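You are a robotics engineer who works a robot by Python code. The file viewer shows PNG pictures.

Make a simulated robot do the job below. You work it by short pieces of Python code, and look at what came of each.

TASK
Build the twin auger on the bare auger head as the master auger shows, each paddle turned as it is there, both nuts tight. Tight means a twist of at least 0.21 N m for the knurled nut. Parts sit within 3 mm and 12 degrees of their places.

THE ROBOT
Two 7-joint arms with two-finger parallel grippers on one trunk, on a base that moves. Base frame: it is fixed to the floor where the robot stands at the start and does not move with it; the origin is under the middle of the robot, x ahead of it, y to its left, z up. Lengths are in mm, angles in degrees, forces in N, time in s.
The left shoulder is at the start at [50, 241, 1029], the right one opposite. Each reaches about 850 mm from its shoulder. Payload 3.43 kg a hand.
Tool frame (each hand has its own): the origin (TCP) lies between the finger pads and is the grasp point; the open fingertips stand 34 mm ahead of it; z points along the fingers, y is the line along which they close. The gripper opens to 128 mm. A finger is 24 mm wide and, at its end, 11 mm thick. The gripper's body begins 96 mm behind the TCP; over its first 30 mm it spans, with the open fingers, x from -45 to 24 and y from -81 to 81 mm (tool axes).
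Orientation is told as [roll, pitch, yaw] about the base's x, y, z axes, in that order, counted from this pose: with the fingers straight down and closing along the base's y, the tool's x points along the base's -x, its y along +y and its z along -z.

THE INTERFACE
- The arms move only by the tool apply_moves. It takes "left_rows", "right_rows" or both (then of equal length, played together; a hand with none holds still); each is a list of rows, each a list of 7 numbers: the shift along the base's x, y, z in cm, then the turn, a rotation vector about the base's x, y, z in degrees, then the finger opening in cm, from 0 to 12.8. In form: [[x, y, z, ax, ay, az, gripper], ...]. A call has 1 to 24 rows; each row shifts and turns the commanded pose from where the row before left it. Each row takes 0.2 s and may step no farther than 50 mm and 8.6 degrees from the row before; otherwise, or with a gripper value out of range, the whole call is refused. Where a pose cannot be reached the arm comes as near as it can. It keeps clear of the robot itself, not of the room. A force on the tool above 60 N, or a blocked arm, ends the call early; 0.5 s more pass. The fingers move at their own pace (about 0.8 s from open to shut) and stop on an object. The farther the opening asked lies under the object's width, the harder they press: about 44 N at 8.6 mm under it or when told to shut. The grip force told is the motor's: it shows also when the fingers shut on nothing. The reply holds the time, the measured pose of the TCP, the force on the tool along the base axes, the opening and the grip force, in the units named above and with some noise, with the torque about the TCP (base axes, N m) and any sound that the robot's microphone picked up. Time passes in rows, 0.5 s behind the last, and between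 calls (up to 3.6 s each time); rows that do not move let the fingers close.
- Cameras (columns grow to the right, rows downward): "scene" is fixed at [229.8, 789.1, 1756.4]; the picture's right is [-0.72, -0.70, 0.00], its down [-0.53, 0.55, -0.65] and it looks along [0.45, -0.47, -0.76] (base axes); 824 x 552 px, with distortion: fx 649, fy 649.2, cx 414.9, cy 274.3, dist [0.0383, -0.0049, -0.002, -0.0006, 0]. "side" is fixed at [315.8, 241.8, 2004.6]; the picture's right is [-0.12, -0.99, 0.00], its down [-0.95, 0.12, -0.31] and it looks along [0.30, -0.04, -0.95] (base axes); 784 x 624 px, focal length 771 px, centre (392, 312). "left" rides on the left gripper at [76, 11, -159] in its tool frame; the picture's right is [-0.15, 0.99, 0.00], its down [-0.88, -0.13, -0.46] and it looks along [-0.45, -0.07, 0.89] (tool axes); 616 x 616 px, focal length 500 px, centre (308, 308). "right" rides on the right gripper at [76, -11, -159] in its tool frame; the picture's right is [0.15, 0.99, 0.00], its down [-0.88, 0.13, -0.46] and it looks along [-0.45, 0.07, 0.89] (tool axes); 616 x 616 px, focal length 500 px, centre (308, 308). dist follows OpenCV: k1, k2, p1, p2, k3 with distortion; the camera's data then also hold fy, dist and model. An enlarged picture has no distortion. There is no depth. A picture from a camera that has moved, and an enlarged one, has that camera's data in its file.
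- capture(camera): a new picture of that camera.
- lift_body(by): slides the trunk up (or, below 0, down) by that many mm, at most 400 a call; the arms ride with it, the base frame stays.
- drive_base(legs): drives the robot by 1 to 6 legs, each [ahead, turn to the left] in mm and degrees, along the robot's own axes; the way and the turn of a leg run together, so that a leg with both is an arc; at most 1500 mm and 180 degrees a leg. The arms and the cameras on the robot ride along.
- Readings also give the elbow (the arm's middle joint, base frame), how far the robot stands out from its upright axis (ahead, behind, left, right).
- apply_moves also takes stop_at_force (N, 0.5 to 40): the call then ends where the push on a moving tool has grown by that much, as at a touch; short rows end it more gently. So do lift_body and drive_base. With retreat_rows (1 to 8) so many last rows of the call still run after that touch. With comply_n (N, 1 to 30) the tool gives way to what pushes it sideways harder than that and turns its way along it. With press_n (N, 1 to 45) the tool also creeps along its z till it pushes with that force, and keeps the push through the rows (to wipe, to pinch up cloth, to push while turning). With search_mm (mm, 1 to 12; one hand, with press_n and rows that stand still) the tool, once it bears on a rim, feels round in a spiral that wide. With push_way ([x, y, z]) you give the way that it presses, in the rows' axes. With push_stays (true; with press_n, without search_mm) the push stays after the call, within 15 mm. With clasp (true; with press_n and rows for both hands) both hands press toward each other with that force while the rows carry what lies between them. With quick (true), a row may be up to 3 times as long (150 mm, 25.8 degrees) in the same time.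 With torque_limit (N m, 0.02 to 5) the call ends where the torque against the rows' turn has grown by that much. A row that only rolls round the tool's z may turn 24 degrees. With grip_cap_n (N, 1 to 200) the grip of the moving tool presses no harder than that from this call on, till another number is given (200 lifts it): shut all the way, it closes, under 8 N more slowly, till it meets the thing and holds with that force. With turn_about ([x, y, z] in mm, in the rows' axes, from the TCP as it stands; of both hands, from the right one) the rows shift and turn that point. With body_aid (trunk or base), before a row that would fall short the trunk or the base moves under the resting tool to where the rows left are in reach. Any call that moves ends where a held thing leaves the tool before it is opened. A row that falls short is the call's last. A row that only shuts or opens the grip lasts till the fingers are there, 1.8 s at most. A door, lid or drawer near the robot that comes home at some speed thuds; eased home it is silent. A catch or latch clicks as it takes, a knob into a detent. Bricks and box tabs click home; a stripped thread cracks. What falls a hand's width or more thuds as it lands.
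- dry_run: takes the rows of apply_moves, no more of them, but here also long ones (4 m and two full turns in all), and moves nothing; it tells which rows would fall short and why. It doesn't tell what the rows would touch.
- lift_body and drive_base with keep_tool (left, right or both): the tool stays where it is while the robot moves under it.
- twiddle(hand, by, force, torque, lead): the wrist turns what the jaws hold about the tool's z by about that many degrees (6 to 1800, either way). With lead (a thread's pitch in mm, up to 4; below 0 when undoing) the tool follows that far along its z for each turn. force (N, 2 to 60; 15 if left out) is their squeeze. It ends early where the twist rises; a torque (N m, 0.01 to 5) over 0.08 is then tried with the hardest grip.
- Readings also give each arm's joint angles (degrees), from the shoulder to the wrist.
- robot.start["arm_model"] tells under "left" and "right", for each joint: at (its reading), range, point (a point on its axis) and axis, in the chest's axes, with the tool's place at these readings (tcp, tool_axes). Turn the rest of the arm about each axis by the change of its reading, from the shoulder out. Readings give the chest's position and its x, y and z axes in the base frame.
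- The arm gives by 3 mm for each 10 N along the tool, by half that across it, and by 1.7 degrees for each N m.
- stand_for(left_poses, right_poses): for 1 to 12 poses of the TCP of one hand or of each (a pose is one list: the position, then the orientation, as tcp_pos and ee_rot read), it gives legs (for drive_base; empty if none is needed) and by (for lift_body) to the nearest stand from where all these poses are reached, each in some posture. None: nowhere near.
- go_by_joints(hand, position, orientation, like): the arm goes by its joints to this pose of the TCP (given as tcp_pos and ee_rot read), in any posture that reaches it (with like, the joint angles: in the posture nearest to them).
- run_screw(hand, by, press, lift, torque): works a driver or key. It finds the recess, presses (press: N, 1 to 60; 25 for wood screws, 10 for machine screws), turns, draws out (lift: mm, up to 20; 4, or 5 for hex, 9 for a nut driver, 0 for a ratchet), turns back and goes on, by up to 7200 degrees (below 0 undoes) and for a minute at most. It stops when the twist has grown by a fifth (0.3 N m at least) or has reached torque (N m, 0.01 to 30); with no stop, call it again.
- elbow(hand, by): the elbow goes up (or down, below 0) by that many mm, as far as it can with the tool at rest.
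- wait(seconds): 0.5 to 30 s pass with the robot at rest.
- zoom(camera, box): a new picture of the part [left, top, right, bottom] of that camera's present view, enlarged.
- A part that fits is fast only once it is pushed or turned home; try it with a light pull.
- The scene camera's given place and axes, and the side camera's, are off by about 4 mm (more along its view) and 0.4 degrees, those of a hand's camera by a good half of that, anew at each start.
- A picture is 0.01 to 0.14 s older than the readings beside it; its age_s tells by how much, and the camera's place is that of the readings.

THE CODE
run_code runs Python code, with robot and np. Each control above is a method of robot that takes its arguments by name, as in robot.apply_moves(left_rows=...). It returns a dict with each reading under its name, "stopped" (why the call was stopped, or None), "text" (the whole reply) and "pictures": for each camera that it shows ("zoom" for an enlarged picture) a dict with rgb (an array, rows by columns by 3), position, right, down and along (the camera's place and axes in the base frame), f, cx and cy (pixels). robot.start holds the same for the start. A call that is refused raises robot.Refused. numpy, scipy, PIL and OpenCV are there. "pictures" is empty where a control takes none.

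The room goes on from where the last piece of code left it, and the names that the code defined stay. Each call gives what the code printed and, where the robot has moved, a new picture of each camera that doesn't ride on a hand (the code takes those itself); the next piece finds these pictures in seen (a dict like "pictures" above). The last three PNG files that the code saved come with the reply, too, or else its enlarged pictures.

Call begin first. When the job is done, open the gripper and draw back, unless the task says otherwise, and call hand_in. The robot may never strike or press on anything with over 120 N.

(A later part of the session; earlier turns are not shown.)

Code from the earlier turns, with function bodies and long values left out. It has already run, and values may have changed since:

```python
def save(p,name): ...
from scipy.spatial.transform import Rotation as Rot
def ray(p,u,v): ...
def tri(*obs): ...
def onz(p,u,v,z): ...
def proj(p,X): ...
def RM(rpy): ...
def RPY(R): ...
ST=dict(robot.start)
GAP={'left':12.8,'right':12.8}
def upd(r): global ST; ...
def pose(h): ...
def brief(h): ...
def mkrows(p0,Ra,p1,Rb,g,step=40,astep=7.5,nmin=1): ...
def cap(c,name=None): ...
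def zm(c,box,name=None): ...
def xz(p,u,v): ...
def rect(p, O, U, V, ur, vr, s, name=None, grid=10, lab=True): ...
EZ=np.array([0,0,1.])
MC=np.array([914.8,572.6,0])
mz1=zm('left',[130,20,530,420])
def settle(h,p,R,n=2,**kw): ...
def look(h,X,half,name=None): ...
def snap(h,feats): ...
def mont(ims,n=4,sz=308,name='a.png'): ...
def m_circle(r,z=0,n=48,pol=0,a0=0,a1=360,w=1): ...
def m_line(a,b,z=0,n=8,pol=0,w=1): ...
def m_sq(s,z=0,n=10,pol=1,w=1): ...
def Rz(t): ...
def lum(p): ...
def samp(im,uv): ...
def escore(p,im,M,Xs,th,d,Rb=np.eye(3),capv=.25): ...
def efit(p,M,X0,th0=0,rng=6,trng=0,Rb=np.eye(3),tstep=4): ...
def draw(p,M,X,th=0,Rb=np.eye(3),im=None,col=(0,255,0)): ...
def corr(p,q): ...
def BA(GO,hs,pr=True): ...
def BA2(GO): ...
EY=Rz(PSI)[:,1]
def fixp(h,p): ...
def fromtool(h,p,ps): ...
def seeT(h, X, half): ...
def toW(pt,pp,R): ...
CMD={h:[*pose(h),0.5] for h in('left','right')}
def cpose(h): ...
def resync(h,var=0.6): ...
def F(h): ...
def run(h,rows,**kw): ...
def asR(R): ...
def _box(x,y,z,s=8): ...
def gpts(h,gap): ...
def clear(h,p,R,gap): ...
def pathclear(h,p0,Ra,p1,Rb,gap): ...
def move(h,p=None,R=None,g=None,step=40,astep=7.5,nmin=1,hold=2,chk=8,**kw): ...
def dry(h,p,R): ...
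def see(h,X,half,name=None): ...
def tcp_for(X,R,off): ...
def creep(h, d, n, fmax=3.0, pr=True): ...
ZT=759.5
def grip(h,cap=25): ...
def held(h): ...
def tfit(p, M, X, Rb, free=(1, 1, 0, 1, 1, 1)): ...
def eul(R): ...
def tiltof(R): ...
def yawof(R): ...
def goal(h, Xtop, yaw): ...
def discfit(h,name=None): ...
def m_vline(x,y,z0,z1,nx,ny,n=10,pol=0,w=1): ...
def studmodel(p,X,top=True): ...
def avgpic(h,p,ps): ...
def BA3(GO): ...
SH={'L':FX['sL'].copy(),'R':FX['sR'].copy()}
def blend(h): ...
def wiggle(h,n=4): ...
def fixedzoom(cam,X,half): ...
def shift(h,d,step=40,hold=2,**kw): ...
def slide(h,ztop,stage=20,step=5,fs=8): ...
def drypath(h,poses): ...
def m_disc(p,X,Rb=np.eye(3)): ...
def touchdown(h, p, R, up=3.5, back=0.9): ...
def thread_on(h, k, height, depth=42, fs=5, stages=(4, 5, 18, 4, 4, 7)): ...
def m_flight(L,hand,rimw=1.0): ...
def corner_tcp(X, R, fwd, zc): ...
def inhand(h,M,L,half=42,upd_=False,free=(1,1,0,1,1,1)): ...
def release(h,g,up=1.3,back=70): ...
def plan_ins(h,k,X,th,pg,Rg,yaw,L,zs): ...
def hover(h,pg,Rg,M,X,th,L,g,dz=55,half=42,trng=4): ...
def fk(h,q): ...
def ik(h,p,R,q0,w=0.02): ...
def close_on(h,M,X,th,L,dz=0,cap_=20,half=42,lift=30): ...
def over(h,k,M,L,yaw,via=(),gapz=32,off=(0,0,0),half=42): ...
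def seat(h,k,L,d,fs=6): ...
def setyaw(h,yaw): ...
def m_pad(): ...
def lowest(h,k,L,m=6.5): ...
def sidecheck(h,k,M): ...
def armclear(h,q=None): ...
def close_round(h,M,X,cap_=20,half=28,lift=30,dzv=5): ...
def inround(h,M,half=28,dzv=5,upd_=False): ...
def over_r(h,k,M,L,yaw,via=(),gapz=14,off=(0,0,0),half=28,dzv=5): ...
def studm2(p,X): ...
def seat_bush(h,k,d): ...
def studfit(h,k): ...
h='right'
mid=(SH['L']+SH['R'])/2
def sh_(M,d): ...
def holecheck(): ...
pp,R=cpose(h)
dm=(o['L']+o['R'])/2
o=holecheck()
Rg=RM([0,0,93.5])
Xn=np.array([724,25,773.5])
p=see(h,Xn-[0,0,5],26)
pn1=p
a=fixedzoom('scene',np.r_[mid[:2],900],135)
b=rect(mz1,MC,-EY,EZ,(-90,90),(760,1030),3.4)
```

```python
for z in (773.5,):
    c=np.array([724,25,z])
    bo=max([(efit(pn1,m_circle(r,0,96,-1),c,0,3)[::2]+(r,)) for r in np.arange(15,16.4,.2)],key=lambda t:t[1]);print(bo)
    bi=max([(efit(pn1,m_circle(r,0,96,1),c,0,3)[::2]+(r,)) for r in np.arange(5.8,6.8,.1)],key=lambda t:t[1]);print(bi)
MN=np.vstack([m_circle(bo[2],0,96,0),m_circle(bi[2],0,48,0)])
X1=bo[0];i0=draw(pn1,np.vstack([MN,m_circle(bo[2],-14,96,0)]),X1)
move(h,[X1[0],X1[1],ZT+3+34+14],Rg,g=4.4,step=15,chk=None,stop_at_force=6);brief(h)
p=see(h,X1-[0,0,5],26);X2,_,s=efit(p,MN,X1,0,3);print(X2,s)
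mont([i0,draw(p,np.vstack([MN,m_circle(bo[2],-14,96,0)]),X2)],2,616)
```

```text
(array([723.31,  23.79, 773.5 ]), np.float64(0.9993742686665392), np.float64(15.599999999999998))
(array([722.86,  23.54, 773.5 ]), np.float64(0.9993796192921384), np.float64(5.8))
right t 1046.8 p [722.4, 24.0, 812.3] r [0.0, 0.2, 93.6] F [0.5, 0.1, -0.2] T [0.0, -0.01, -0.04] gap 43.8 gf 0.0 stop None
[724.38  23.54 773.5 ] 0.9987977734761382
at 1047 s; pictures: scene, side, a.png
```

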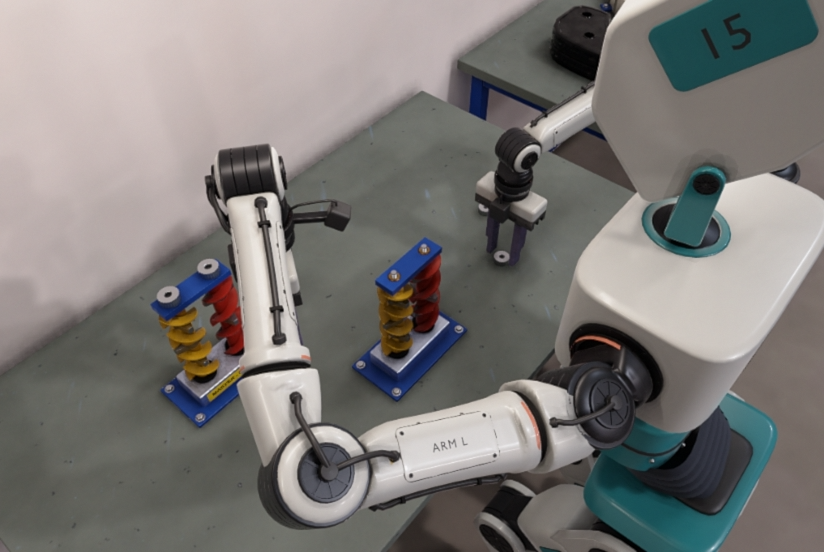

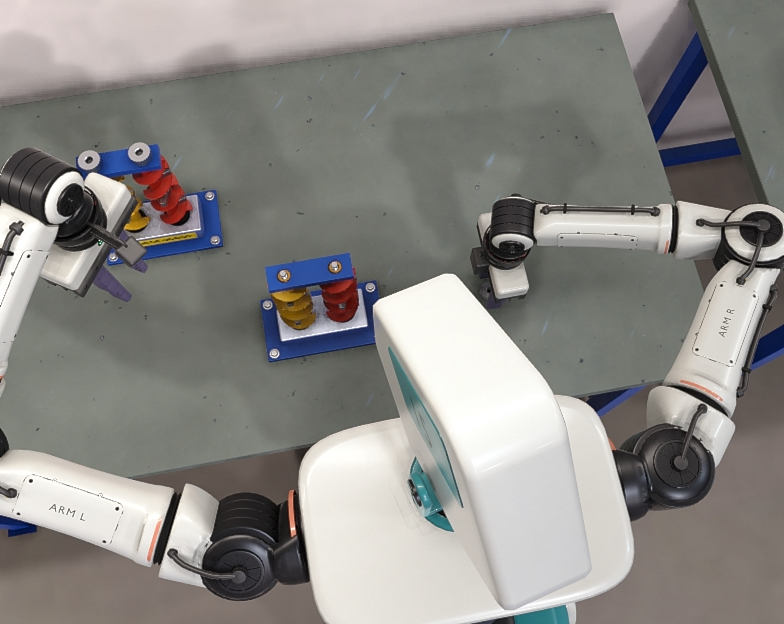

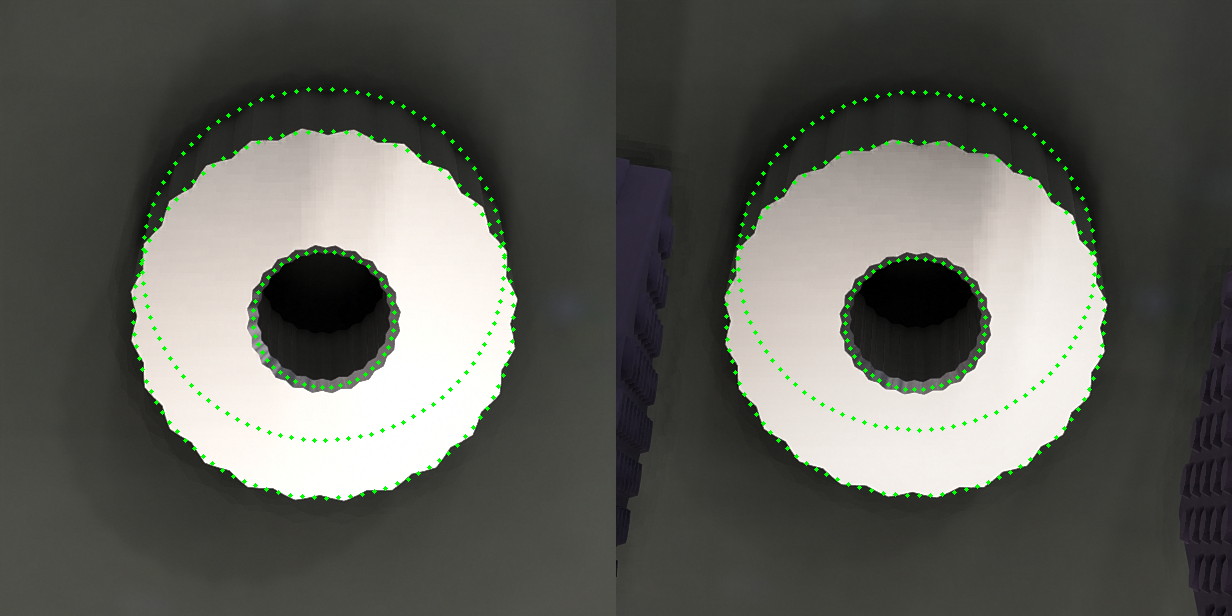

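```python
MN=np.vstack([m_circle(15.7,0,96,0),m_circle(6.25,0,48,0)])
def centre_on(h,M,X,z,R,half=26):
    move(h,[X[0],X[1],z],R,step=4,chk=None,stop_at_force=5);brief(h)
    if ST['stopped']:return None
    for i in range(2):
        p=see(h,X-[0,0,5],half);X,_,s=efit(p,M,X,0,3);pp,RR=cpose(h);t=RR.T@(X-pp);print('in tool',t,round(s,2))
        if np.linalg.norm(t[:2])<.25:break
        shift(h,RR@[t[0],t[1],0])
    return X
Xn=centre_on(h,MN,X2,ZT+3+34,Rg)
if Xn is not None: close_round(h,MN,Xn,20,26)
```

```text
right t 1048.2 p [723.5, 23.6, 794.8] r [0.1, -0.2, 93.3] F [0.5, -0.6, -0.4] T [0.01, 0.02, 0.01] gap 43.8 gf 0.1 stop None
in tool [-1.03  0.05 22.65] 1.0
in tool [ 0.55  0.11 22.6 ] 1.0
before [723.04  24.23 773.5 ] 1.0
right t 1051.6 p [723.7, 23.3, 795.7] r [0.1, -0.2, 93.3] F [0.5, 0.2, 0.1] T [-0.02, -0.03, -0.02] gap 29.2 gf 16.4 stop None
after  [723.35  24.03 773.5 ] 0.96
hold [-0.09  0.42 22.45]
in hand: d [ 0.01  0.   -0.  ] 0.96 | free d [0.   0.04 0.  ] tilt [0.08 0.75] 0.7
right t 1052.8 p [723.4, 23.4, 826.2] r [0.1, -0.2, 93.3] F [-0.7, -0.3, -0.6] T [-0.03, 0.03, -0.04] gap 29.2 gf 16.0 stop None
at 1053 s; pictures: scene, side, a.png
```

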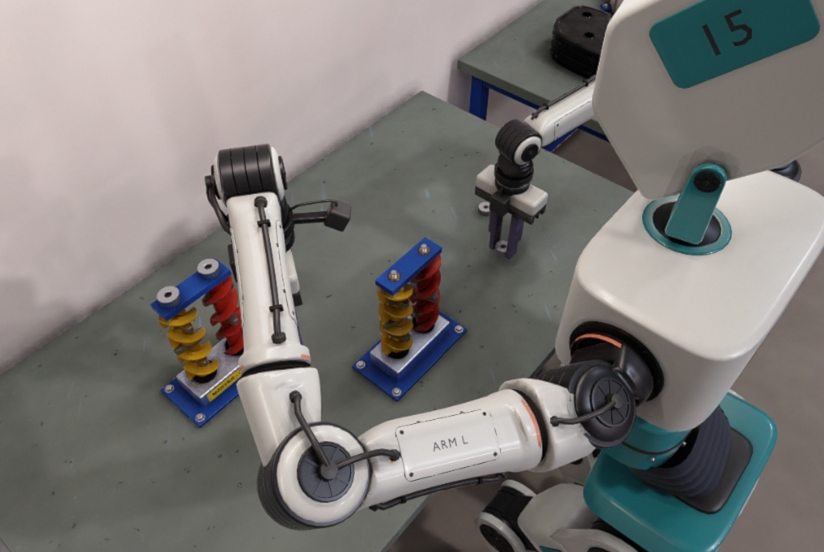

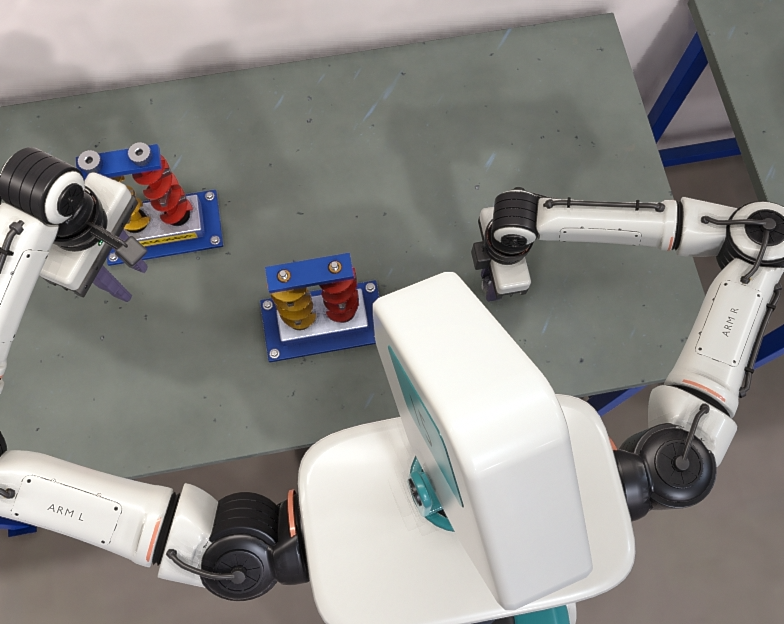

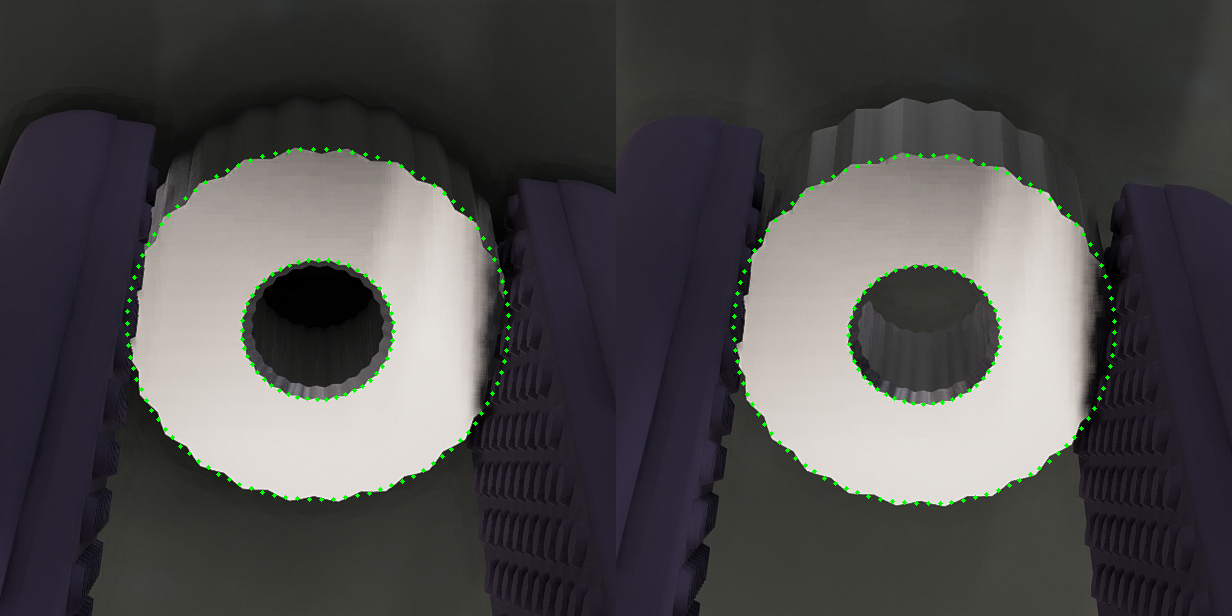

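```python
pp=cpose(h)[0]
yawp=90
off=Rz(93.3+yawp)[:,0]*24
pt,Rt=goal(h,SH['R']+[0,0,14+12]+off,yawp)
print(drypath(h,[([pp[0],pp[1],1065],cpose(h)[1]),(pt,Rt),(pt-off,Rt),(pt-off-[0,0,22],Rt),(pt-off-[0,0,22],Rz(-120)@Rt),(pt-off-[0,0,22],Rz(-240)@Rt)]))
d=over_r(h,'R',MN,14,yawp,via=[(pp[0],pp[1])],gapz=12,off=off,half=26)
```

```text
every row is in reach
goal [ 684.98  272.37 1056.7 ] [   0.1   -0.2 -176.7]
right t 1058.5 p [684.2, 271.5, 1055.9] r [0.2, 0.0, -176.8] F [0.3, -0.1, -0.5] T [0.02, 0.02, 0.03] gap 29.2 gf 17.4 stop None
[111.0, -4.6, -80.0, 76.6, 108.9, -102.5, -94.9] [656.2, -15.6, 1221.4]
in hand: d [ 0.02 -0.08  0.  ] 0.66 | free d [-0.23 -0.25 -0.01] tilt [-3.9  -1.91] 0.34
stud R [-0.93 -1.05  0.  ] 0.73
diff [-23.02  -0.58  25.99] tilt [-0.21  0.09]
at 1061 s; pictures: scene, side, a.png
```

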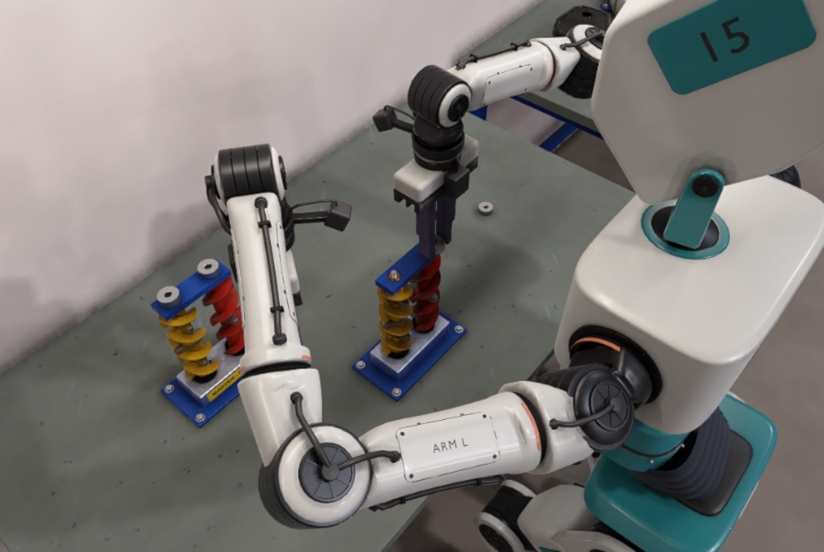

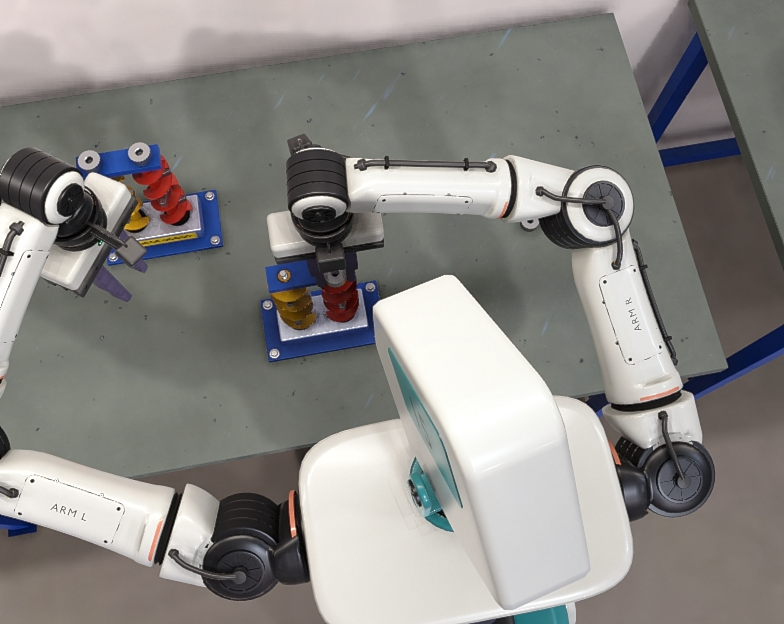

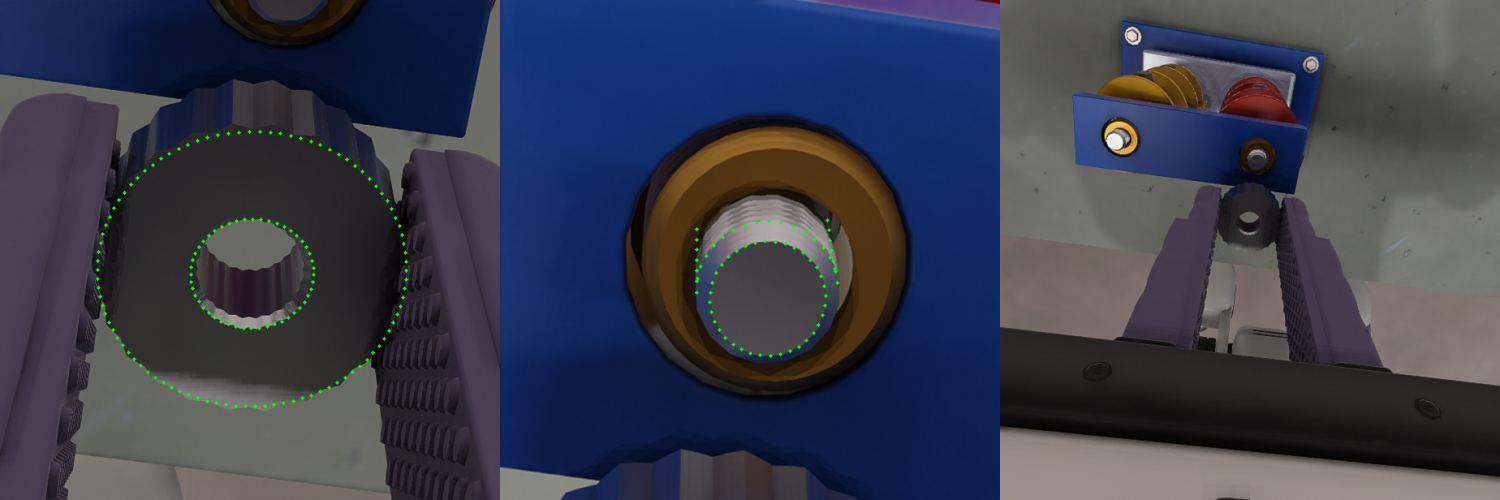

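```python
shift(h,[-d[0],-d[1],0],step=10)
shift(h,[0,0,SH['R'][2]+14+2.5-held(h)[0][2]],step=3,stop_at_force=4);print(held(h)[0])
o=creep(h,[0,0,-1.0],9,2.5,True);print('nut bottom below tip',SH['R'][2]-(held(h)[0][2]-14)-o[-1][1][2]*.3)
p=see(h,held(h)[0]-[0,0,5],30);mont([cap(h)['rgb'],p['rgb']],2,616)
print(list(ST.keys()))
```

```text
[ 708.03  272.44 1024.73]
[ 708.23  272.98 1046.14] [708.7, 273.1, 1046.0] [-0.5  0.6  0.5]
[ 708.29  273.07 1044.85] [708.5, 273.4, 1043.8] [-0.5  0.2  0.1]
[ 708.35  273.12 1043.86] [708.6, 273.3, 1043.9] [-1.   0.2  0.2]
[ 708.15  273.07 1042.8 ] [707.4, 272.9, 1042.6] [-0.8  0.9 -0.6]
[ 707.99  273.04 1041.91] [707.4, 272.9, 1042.3] [-0.2  0.8  0.5]
[ 707.93  273.07 1041.05] [707.7, 273.2, 1041.6] [-0.9  0.3  0.1]
[ 707.97  273.26 1039.92] [708.1, 274.0, 1039.4] [-0.7  1.4  1.8]
[ 707.97  273.26 1038.92] [708.1, 274.0, 1039.4] [-0.2  1.3  4.2]
nut bottom below tip 4.523063814702246
['stopped', 'text', 't', 'left_tcp_pos', 'left_ee_rot', 'left_contact_force', 'left_mean force', 'left_wrist_torque', 'left_finger_gap', 'left_gripper_force', 'left_joint angles', 'left_elbow', 'right_tcp_pos', 'right_ee_rot', 'right_contact_force', 'right_mean force', 'right_wrist_torque', 'right_finger_gap', 'right_gripper_force', 'right_joint angles', 'right_elbow', "right joints allow a turn about the tool's z of", 'trunk travel left (down, up)', 'robot x, y, heading', 'stands out', 'chest position', 'chest axes', 'pictures']
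at 1070 s; pictures: scene, side, a.png
```

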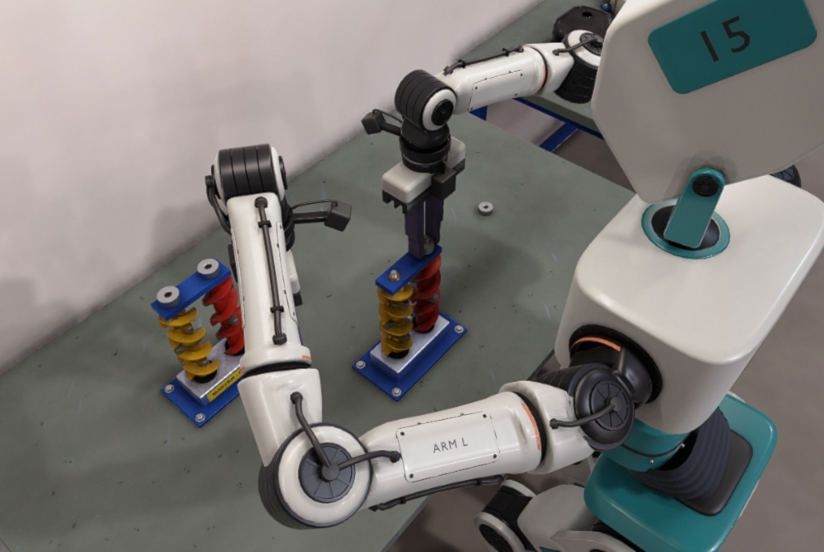

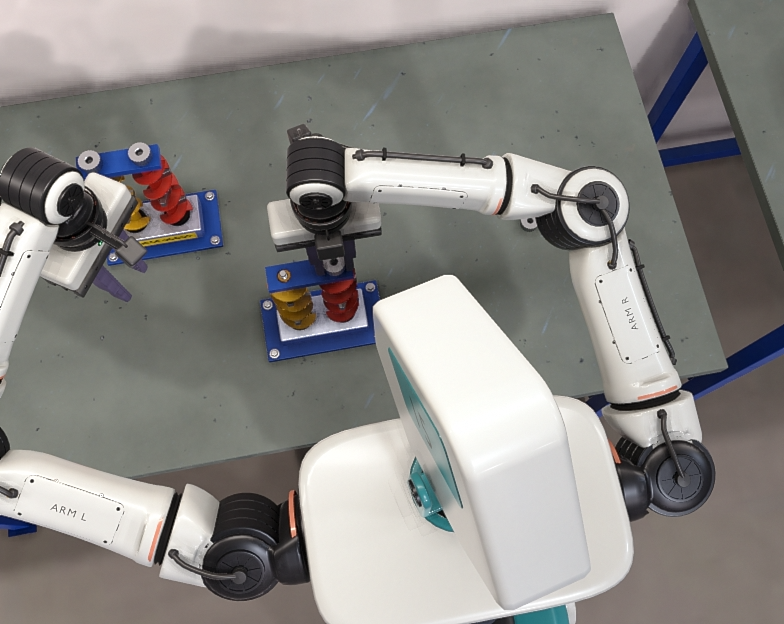

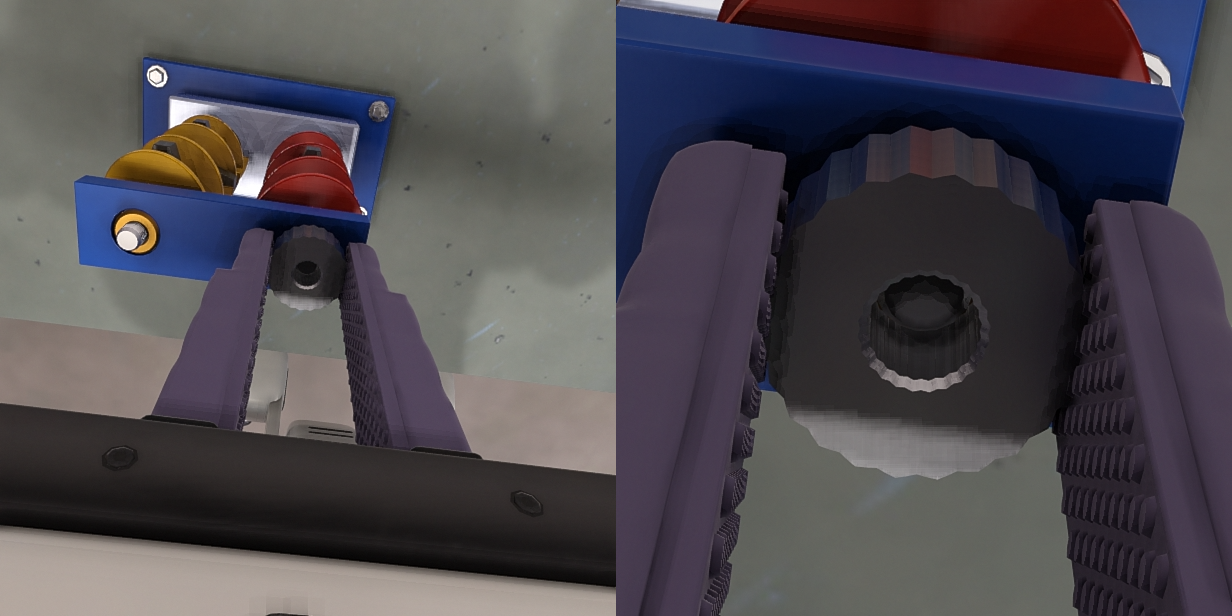

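```python
def turn(h,deg,lead=1.5,stepdeg=10,**kw):
    n=max(int(np.ceil(abs(deg)/stepdeg)),1);a=deg/n
    ax=cpose(h)[1][:,2]
    rows=[[*(ax*lead*a/360/10),*(ax*a),GAP[h]]]*n+[[0,0,0,0,0,0,GAP[h]]]*3
    r=run(h,rows,**kw);print(deg,ST[h+'_tcp_pos'],ST[h+'_ee_rot'],'F',F(h),'T',ST[h+'_wrist_torque'],'gap',ST[h+'_finger_gap'],'j7',ST[h+'_joint angles'][6]);return r
for i in range(4):
    r=turn(h,60,torque_limit=0.15)
    if r['stopped'] or np.linalg.norm(F(h))>9:break
print(r['text'])
p=see(h,held(h)[0]-[0,0,5],30);mont([cap(h)['rgb'],p['rgb']],2,616)
```

```text
60 [708.3, 274.3, 1039.1] [0.0, 0.0, 123.4] F [0.4 0.2 2.8] T [-0.01, 0.03, 0.05] gap 28.5 j7 -40.1
60 [708.1, 272.1, 1039.8] [0.0, -0.1, 62.9] F [1.8 2.2 0.9] T [-0.05, 0.04, 0.04] gap 28.2 j7 18.6
60 [708.2, 271.9, 1039.6] [0.1, -0.2, 3.4] F [1.  0.3 1.1] T [0.0, 0.05, -0.01] gap 28.2 j7 74.6
60 [708.2, 271.6, 1039.3] [0.0, 0.0, -56.8] F [ 2.4 -2.6 -0.6] T [-0.04, -0.02, 0.04] gap 28.2 j7 129.9
t: 1078.0
left_tcp_pos: [701.5, 539.7, 1085.7]
left_ee_rot: [0.2, 0.1, 60.3]
left_contact_force: [-0.7, 0.4, 0.3]
left_mean force: [0.17, -0.02, 0.06]
left_wrist_torque: [0.03, -0.01, 0.0]
left_finger_gap: 32.1
left_gripper_force: 0.1
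left_joint angles: [124.9, 63.0, -95.9, 96.8, 109.7, -113.1, 94.2]
left_elbow: [463.3, 676.0, 1199.9]
right_tcp_pos: [708.2, 271.6, 1039.3]
right_ee_rot: [0.0, 0.0, -56.8]
right_contact_force: [2.4, -2.6, -0.6]
right_mean force: [1.87, -2.11, 0.12]
right_wrist_torque: [-0.04, -0.02, 0.04]
right_finger_gap: 28.2
right_gripper_force: 18.4
right_joint angles: [130.4, -7.0, -109.7, 73.4, 135.8, -82.3, 129.9]
right_elbow: [611.0, -8.3, 1299.7]
right joints allow a turn about the tool's z of: [50.0, -310.0]
trunk travel left (down, up): [-280.0, 121.0]
robot x, y, heading: [311.2, 160.4, 3.3]
stands out: [478.0, 280.0, 571.0, 298.0]
chest position: [310.8, 158.9, 1108.0]
chest axes: [[0.9984, 0.0557, -0.0002], [-0.0557, 0.9984, 0.0003], [0.0002, -0.0003, 1.0]]
at 1078 s; pictures: scene, side, a.png
```

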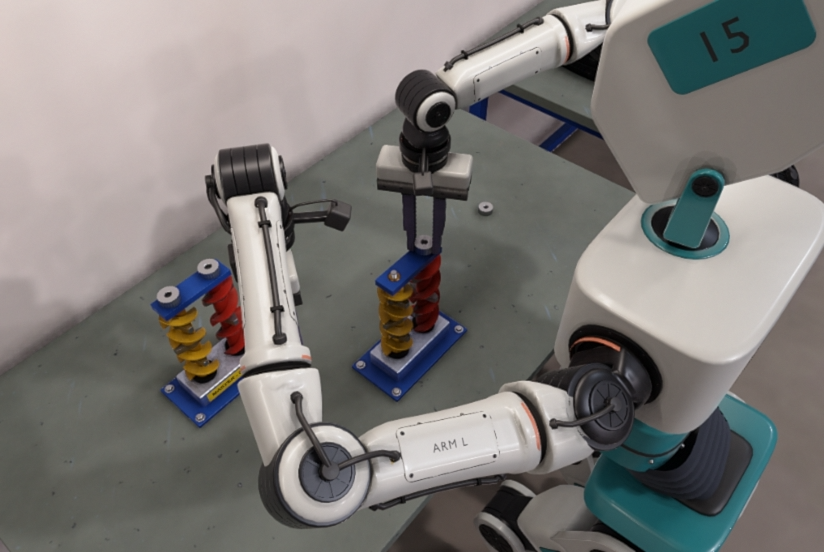

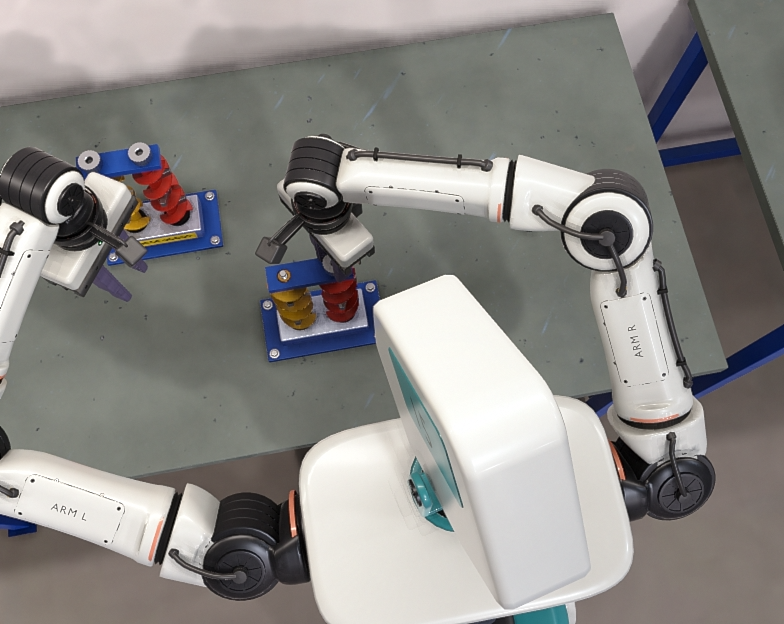

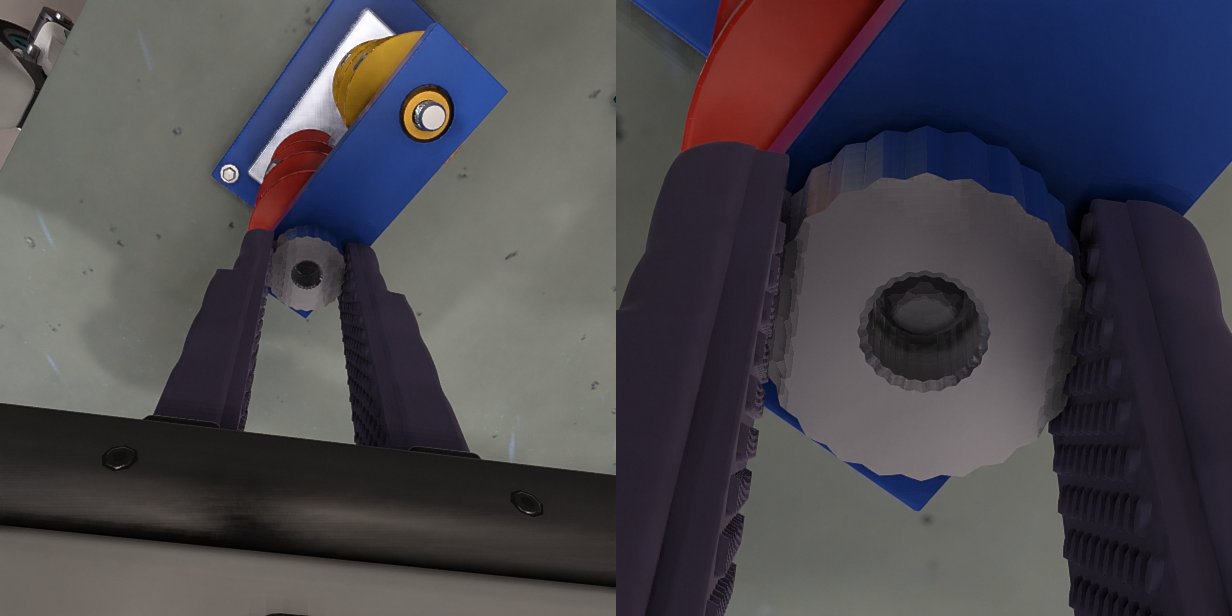

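```python
upd(robot.wait(seconds=0.6));print(F(h))
shift(h,[0,0,1.5],hold=4);print('pull',F(h));shift(h,[0,0,-1.5],hold=4);print(F(h))
move(h,g=4.0,hold=3,chk=None);brief(h)
r=turn(h,-200,lead=0,stepdeg=20)
def nutfit(h,k,ztop):
    c=np.r_[SH[k][:2],ztop];p=see(h,c-[0,0,5],30);X,_,s=efit(p,MN,c,0,3);pp,R=cpose(h);print('nut',X,round(s,2),'in tool',R.T@(X-pp));return X,draw(p,MN,X)
Xn,i0=nutfit(h,'R',1016.4);mont([cap(h)['rgb'],i0],2,616)
```

```text
[ 1.  -1.7  0.1]
pull [ 3.7 -2.3 -1.5]
[ 1.6 -2.9  0.8]
right t 1082.2 p [708.2, 273.4, 1038.9] r [0.0, 0.0, -56.7] F [0.5, -0.1, 0.0] T [-0.06, -0.04, 0.03] gap 40.4 gf 0.0 stop None
-200 [707.4, 273.0, 1039.1] [0.1, 0.0, 143.3] F [ 0.4  0.5 -1.1] T [0.02, 0.06, 0.0] gap 40.4 j7 -59.3
nut [ 708.06  273.09 1016.4 ] 0.81 in tool [ 0.09 -0.14 22.11]
at 1085 s; pictures: scene, side, a.png
```

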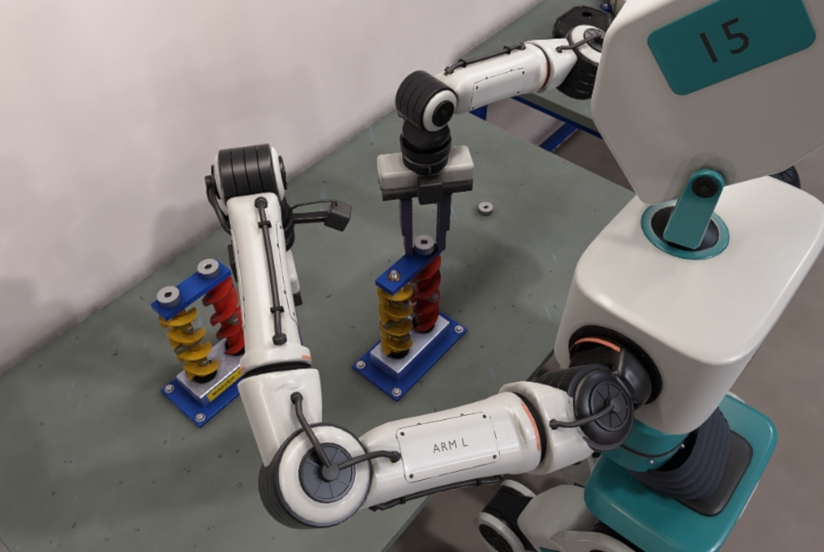

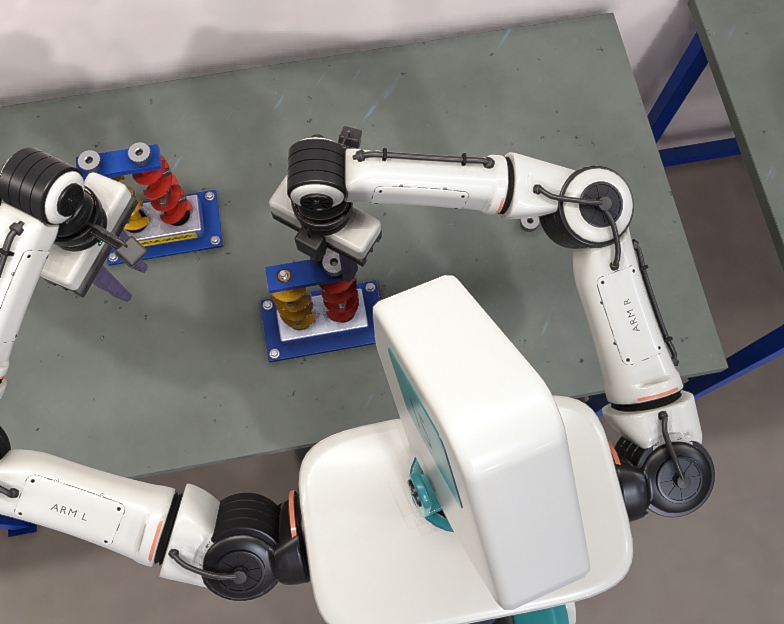

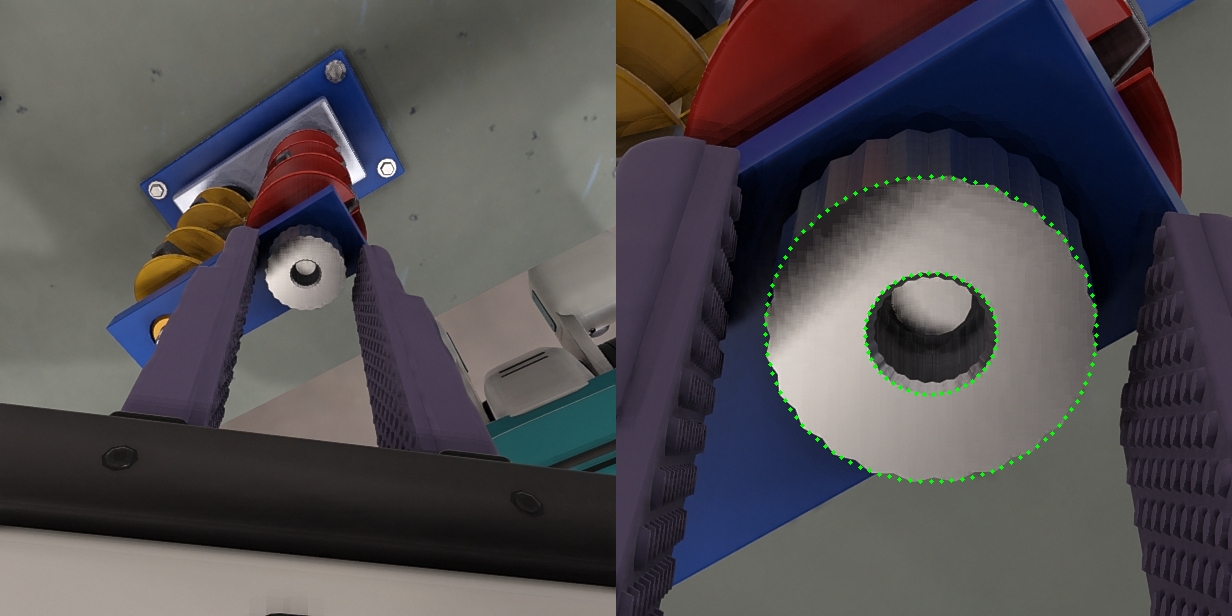

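```python
run(h,[[0,0,0,0,0,0,4.0]]*2,grip_cap_n=200)
def tw(h,by,**kw):
    r=upd(robot.twiddle(hand=h,by=by,**kw));resync(h);GAP[h]=round(ST[h+'_finger_gap']/10,2)
    print('\n'.join(l for l in r['text'].split('\n') if not l.startswith(('left_','right_','chest','stands','trunk','robot x'))));brief(h);print(ST[h+'_joint angles']);return r
r=tw(h,360,force=15,torque=0.3,lead=1.5)
Xn,i0=nutfit(h,'R',1014.9);mont([cap(h)['rgb'],i0],2,616)
```

```text
t: 1104.4
fingers rolled: 360.0
strokes: 3
right t 1104.4 p [708.9, 272.7, 1037.8] r [-0.2, -0.1, -36.1] F [0.2, 0.8, -0.4] T [-0.01, -0.01, -0.01] gap 47.6 gf 0.1 stop None
[102.8, -6.2, -74.0, 73.3, 98.5, -107.5, 121.9]
nut [ 709.27  272.77 1014.9 ] 0.9 in tool [-0.22  0.35 22.9 ]
at 1104 s; pictures: scene, side, a.png
```

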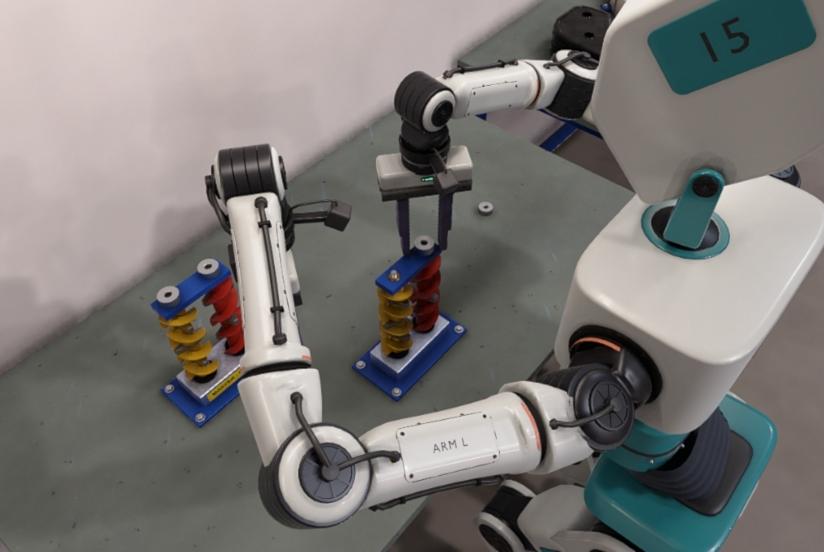

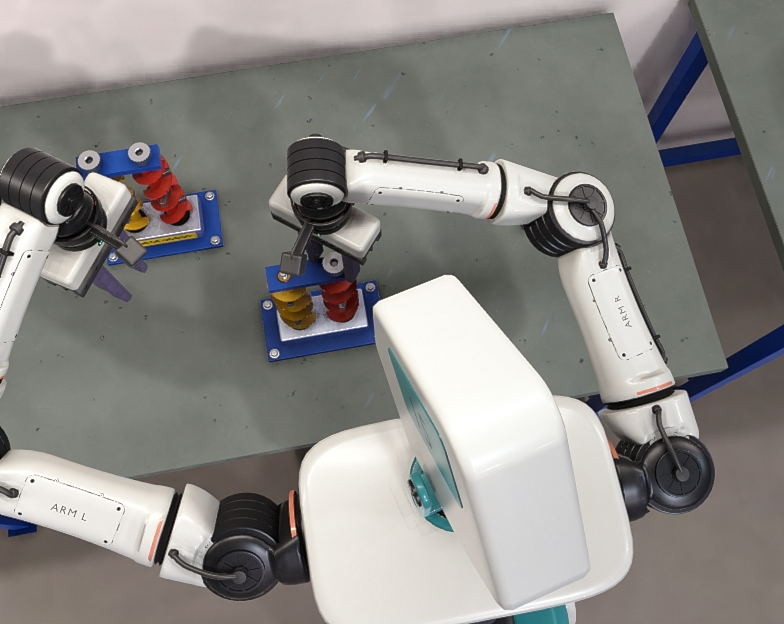

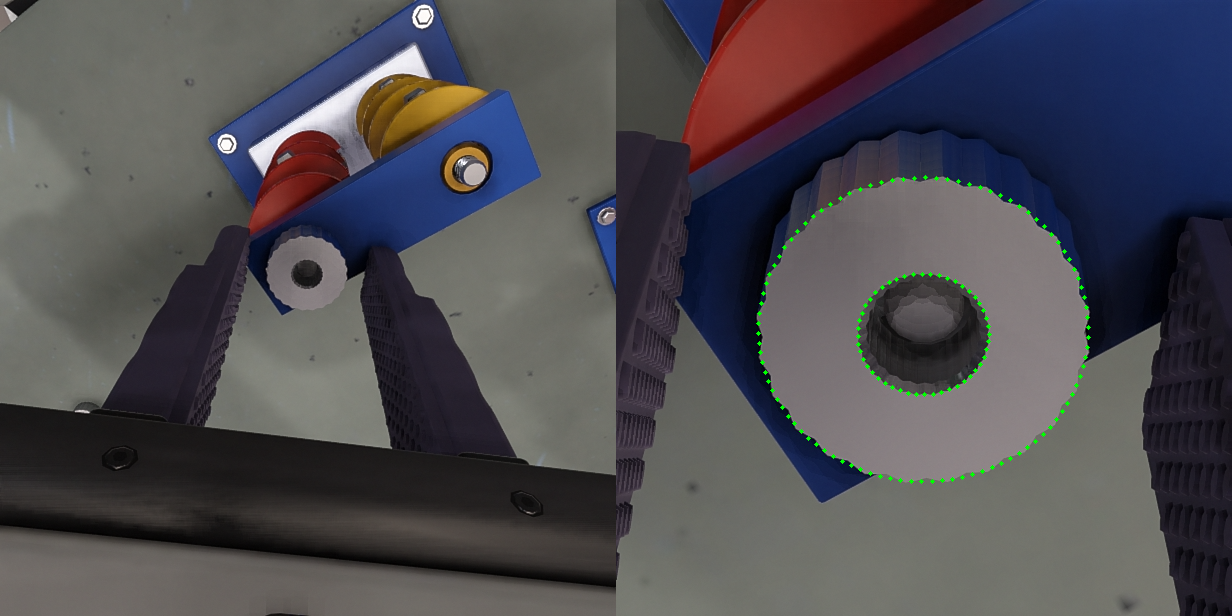

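```python
r=tw(h,900,force=15,torque=0.3,lead=1.5)
Xn,i0=nutfit(h,'R',cpose(h)[0][2]-22.6);mont([cap(h)['rgb'],i0],2,616)
```

```text
t: 1174.5
fingers rolled: 866.0
strokes: 7
stopped: the twist at the wrist rose to the torque asked for
right t 1174.5 p [707.9, 272.7, 1034.5] r [-0.1, 0.5, 29.5] F [-0.5, 0.3, 0.2] T [-0.01, 0.0, -0.02] gap 47.6 gf 0.1 stop the twist at the wrist rose to the torque asked for
[94.1, -9.2, -63.3, 73.8, 86.9, -116.3, 57.0]
nut [ 708.8  273.6 1011.9] 0.92 in tool [-1.42  0.38 22.59]
at 1174 s; pictures: scene, side, a.png
```

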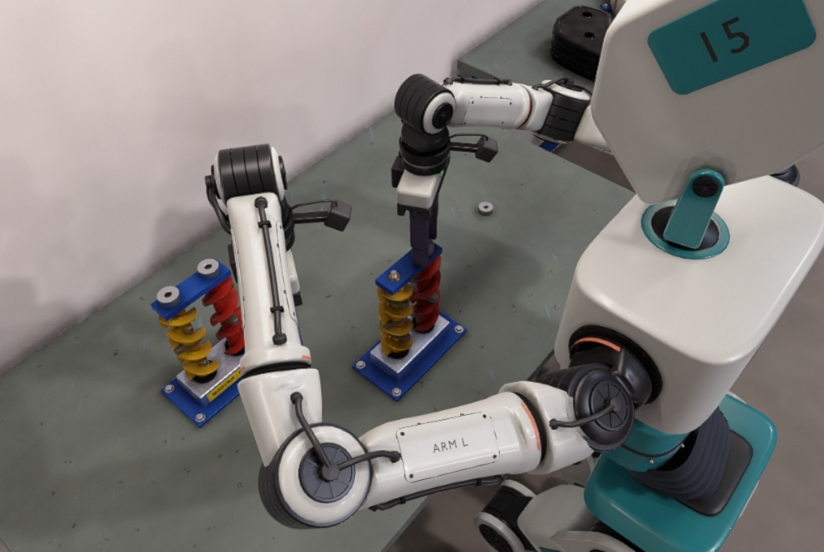

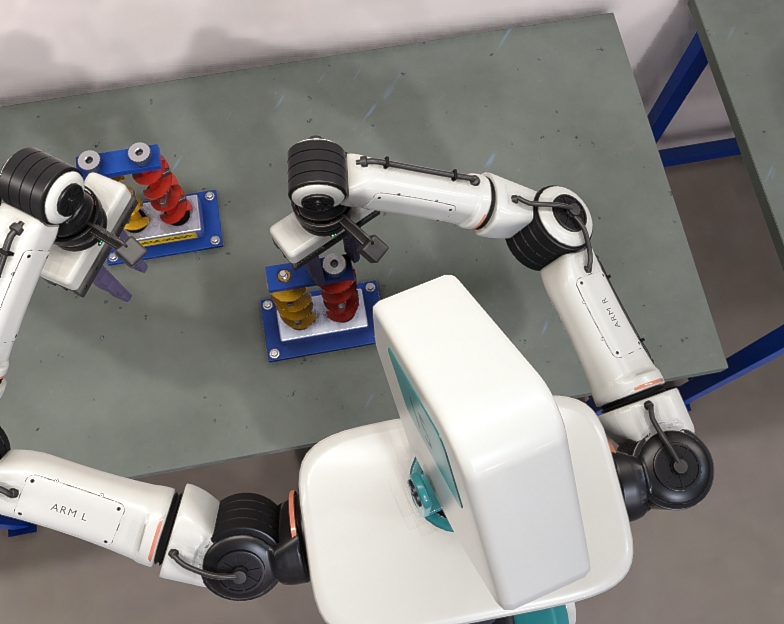

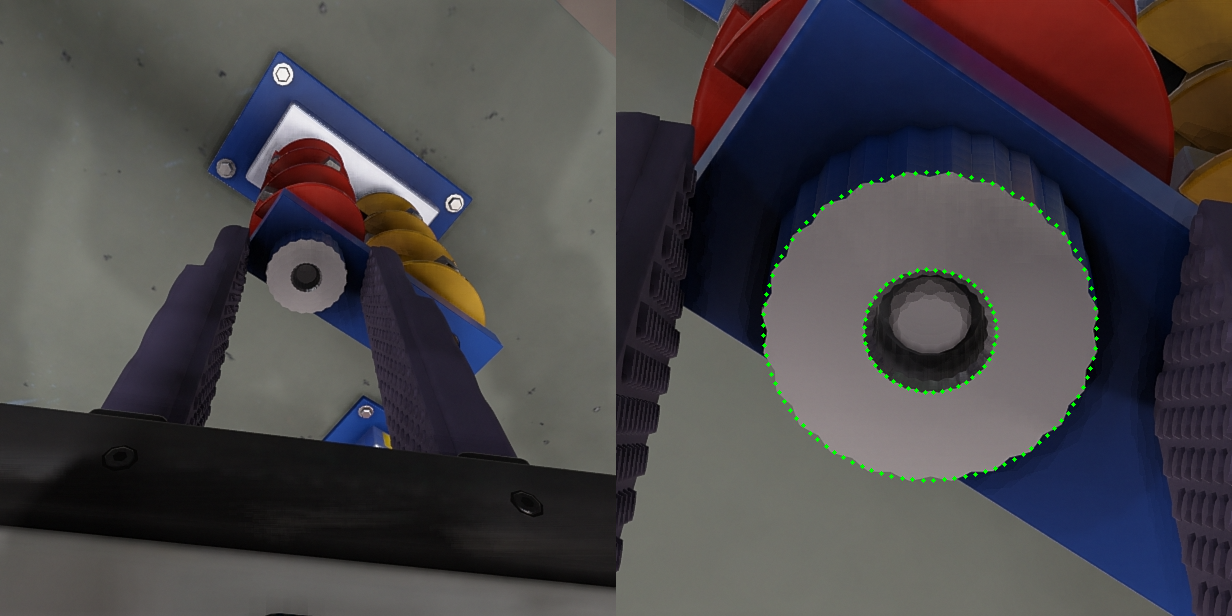

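```python
def Tz(h,n=4):
    v=[]
    for i in range(n):
        upd(robot.wait(seconds=0.5));v.append(ST[h+'_wrist_torque'][2])
    return float(np.mean(v))
def proof(h,k,goalT=0.31,maxdeg=30,st=1.5):
    pp,R=cpose(h);Xn,_=nutfit(h,k,1012.6);t=R.T@(Xn-pp)
    move(h,np.r_[(pp+R@[t[0],t[1]-(0.35 if h=='right' else 0),0])[:2],1035.6],chk=None,hold=3)
    GAP[h]=0;run(h,[[0,0,0,0,0,0,0]]*5,grip_cap_n=200);brief(h);T0=Tz(h);print('T0',T0,F(h));tot=0;ims=[see(h,Xn-[0,0,5],30)['rgb']]
    while tot<maxdeg:
        ax=cpose(h)[1][:,2];upd(robot.apply_moves(**{h+'_rows':[[0,0,0,*(ax*st),0],[0,0,0,0,0,0,0]]}));CMD[h][1]=Rot.from_rotvec(ax*st,degrees=True).as_matrix()@CMD[h][1];tot+=st
        T=Tz(h,2);print(tot,round(T,3),ST[h+'_ee_rot'][2],F(h),[l for l in ST['text'].split('\n') if 'sound' in l or 'heard' in l])
        if T>goalT:
            T=Tz(h,4);print('held',round(T,3))
            if T>goalT-.015:break
    ims.append(see(h,Xn-[0,0,5],30)['rgb'])
    move(h,g=4.6,hold=4,chk=None);brief(h);ims.append(see(h,Xn-[0,0,5],30)['rgb']);mont(ims,3,500)
proof(h,'R')
```

```text
nut [ 708.57  273.4  1012.6 ] 0.91 in tool [-1.12  0.32 21.89]
right t 1176.9 p [708.6, 273.8, 1034.8] r [0.0, 0.4, 29.6] F [0.4, -0.9, -1.0] T [0.01, -0.02, 0.06] gap 28.9 gf 43.7 stop None
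T0 0.030000000000000002 [-0.3 -0.6  0.3]
1.5 0.645 29.3 [ 0.  -0.1  0.1] []
held 0.603
right t 1184.1 p [708.6, 273.8, 1034.8] r [0.1, 0.4, 28.1] F [0.1, 0.1, -0.7] T [0.0, 0.0, -0.02] gap 46.1 gf 0.0 stop None
at 1184 s; pictures: scene, side, a.png
```

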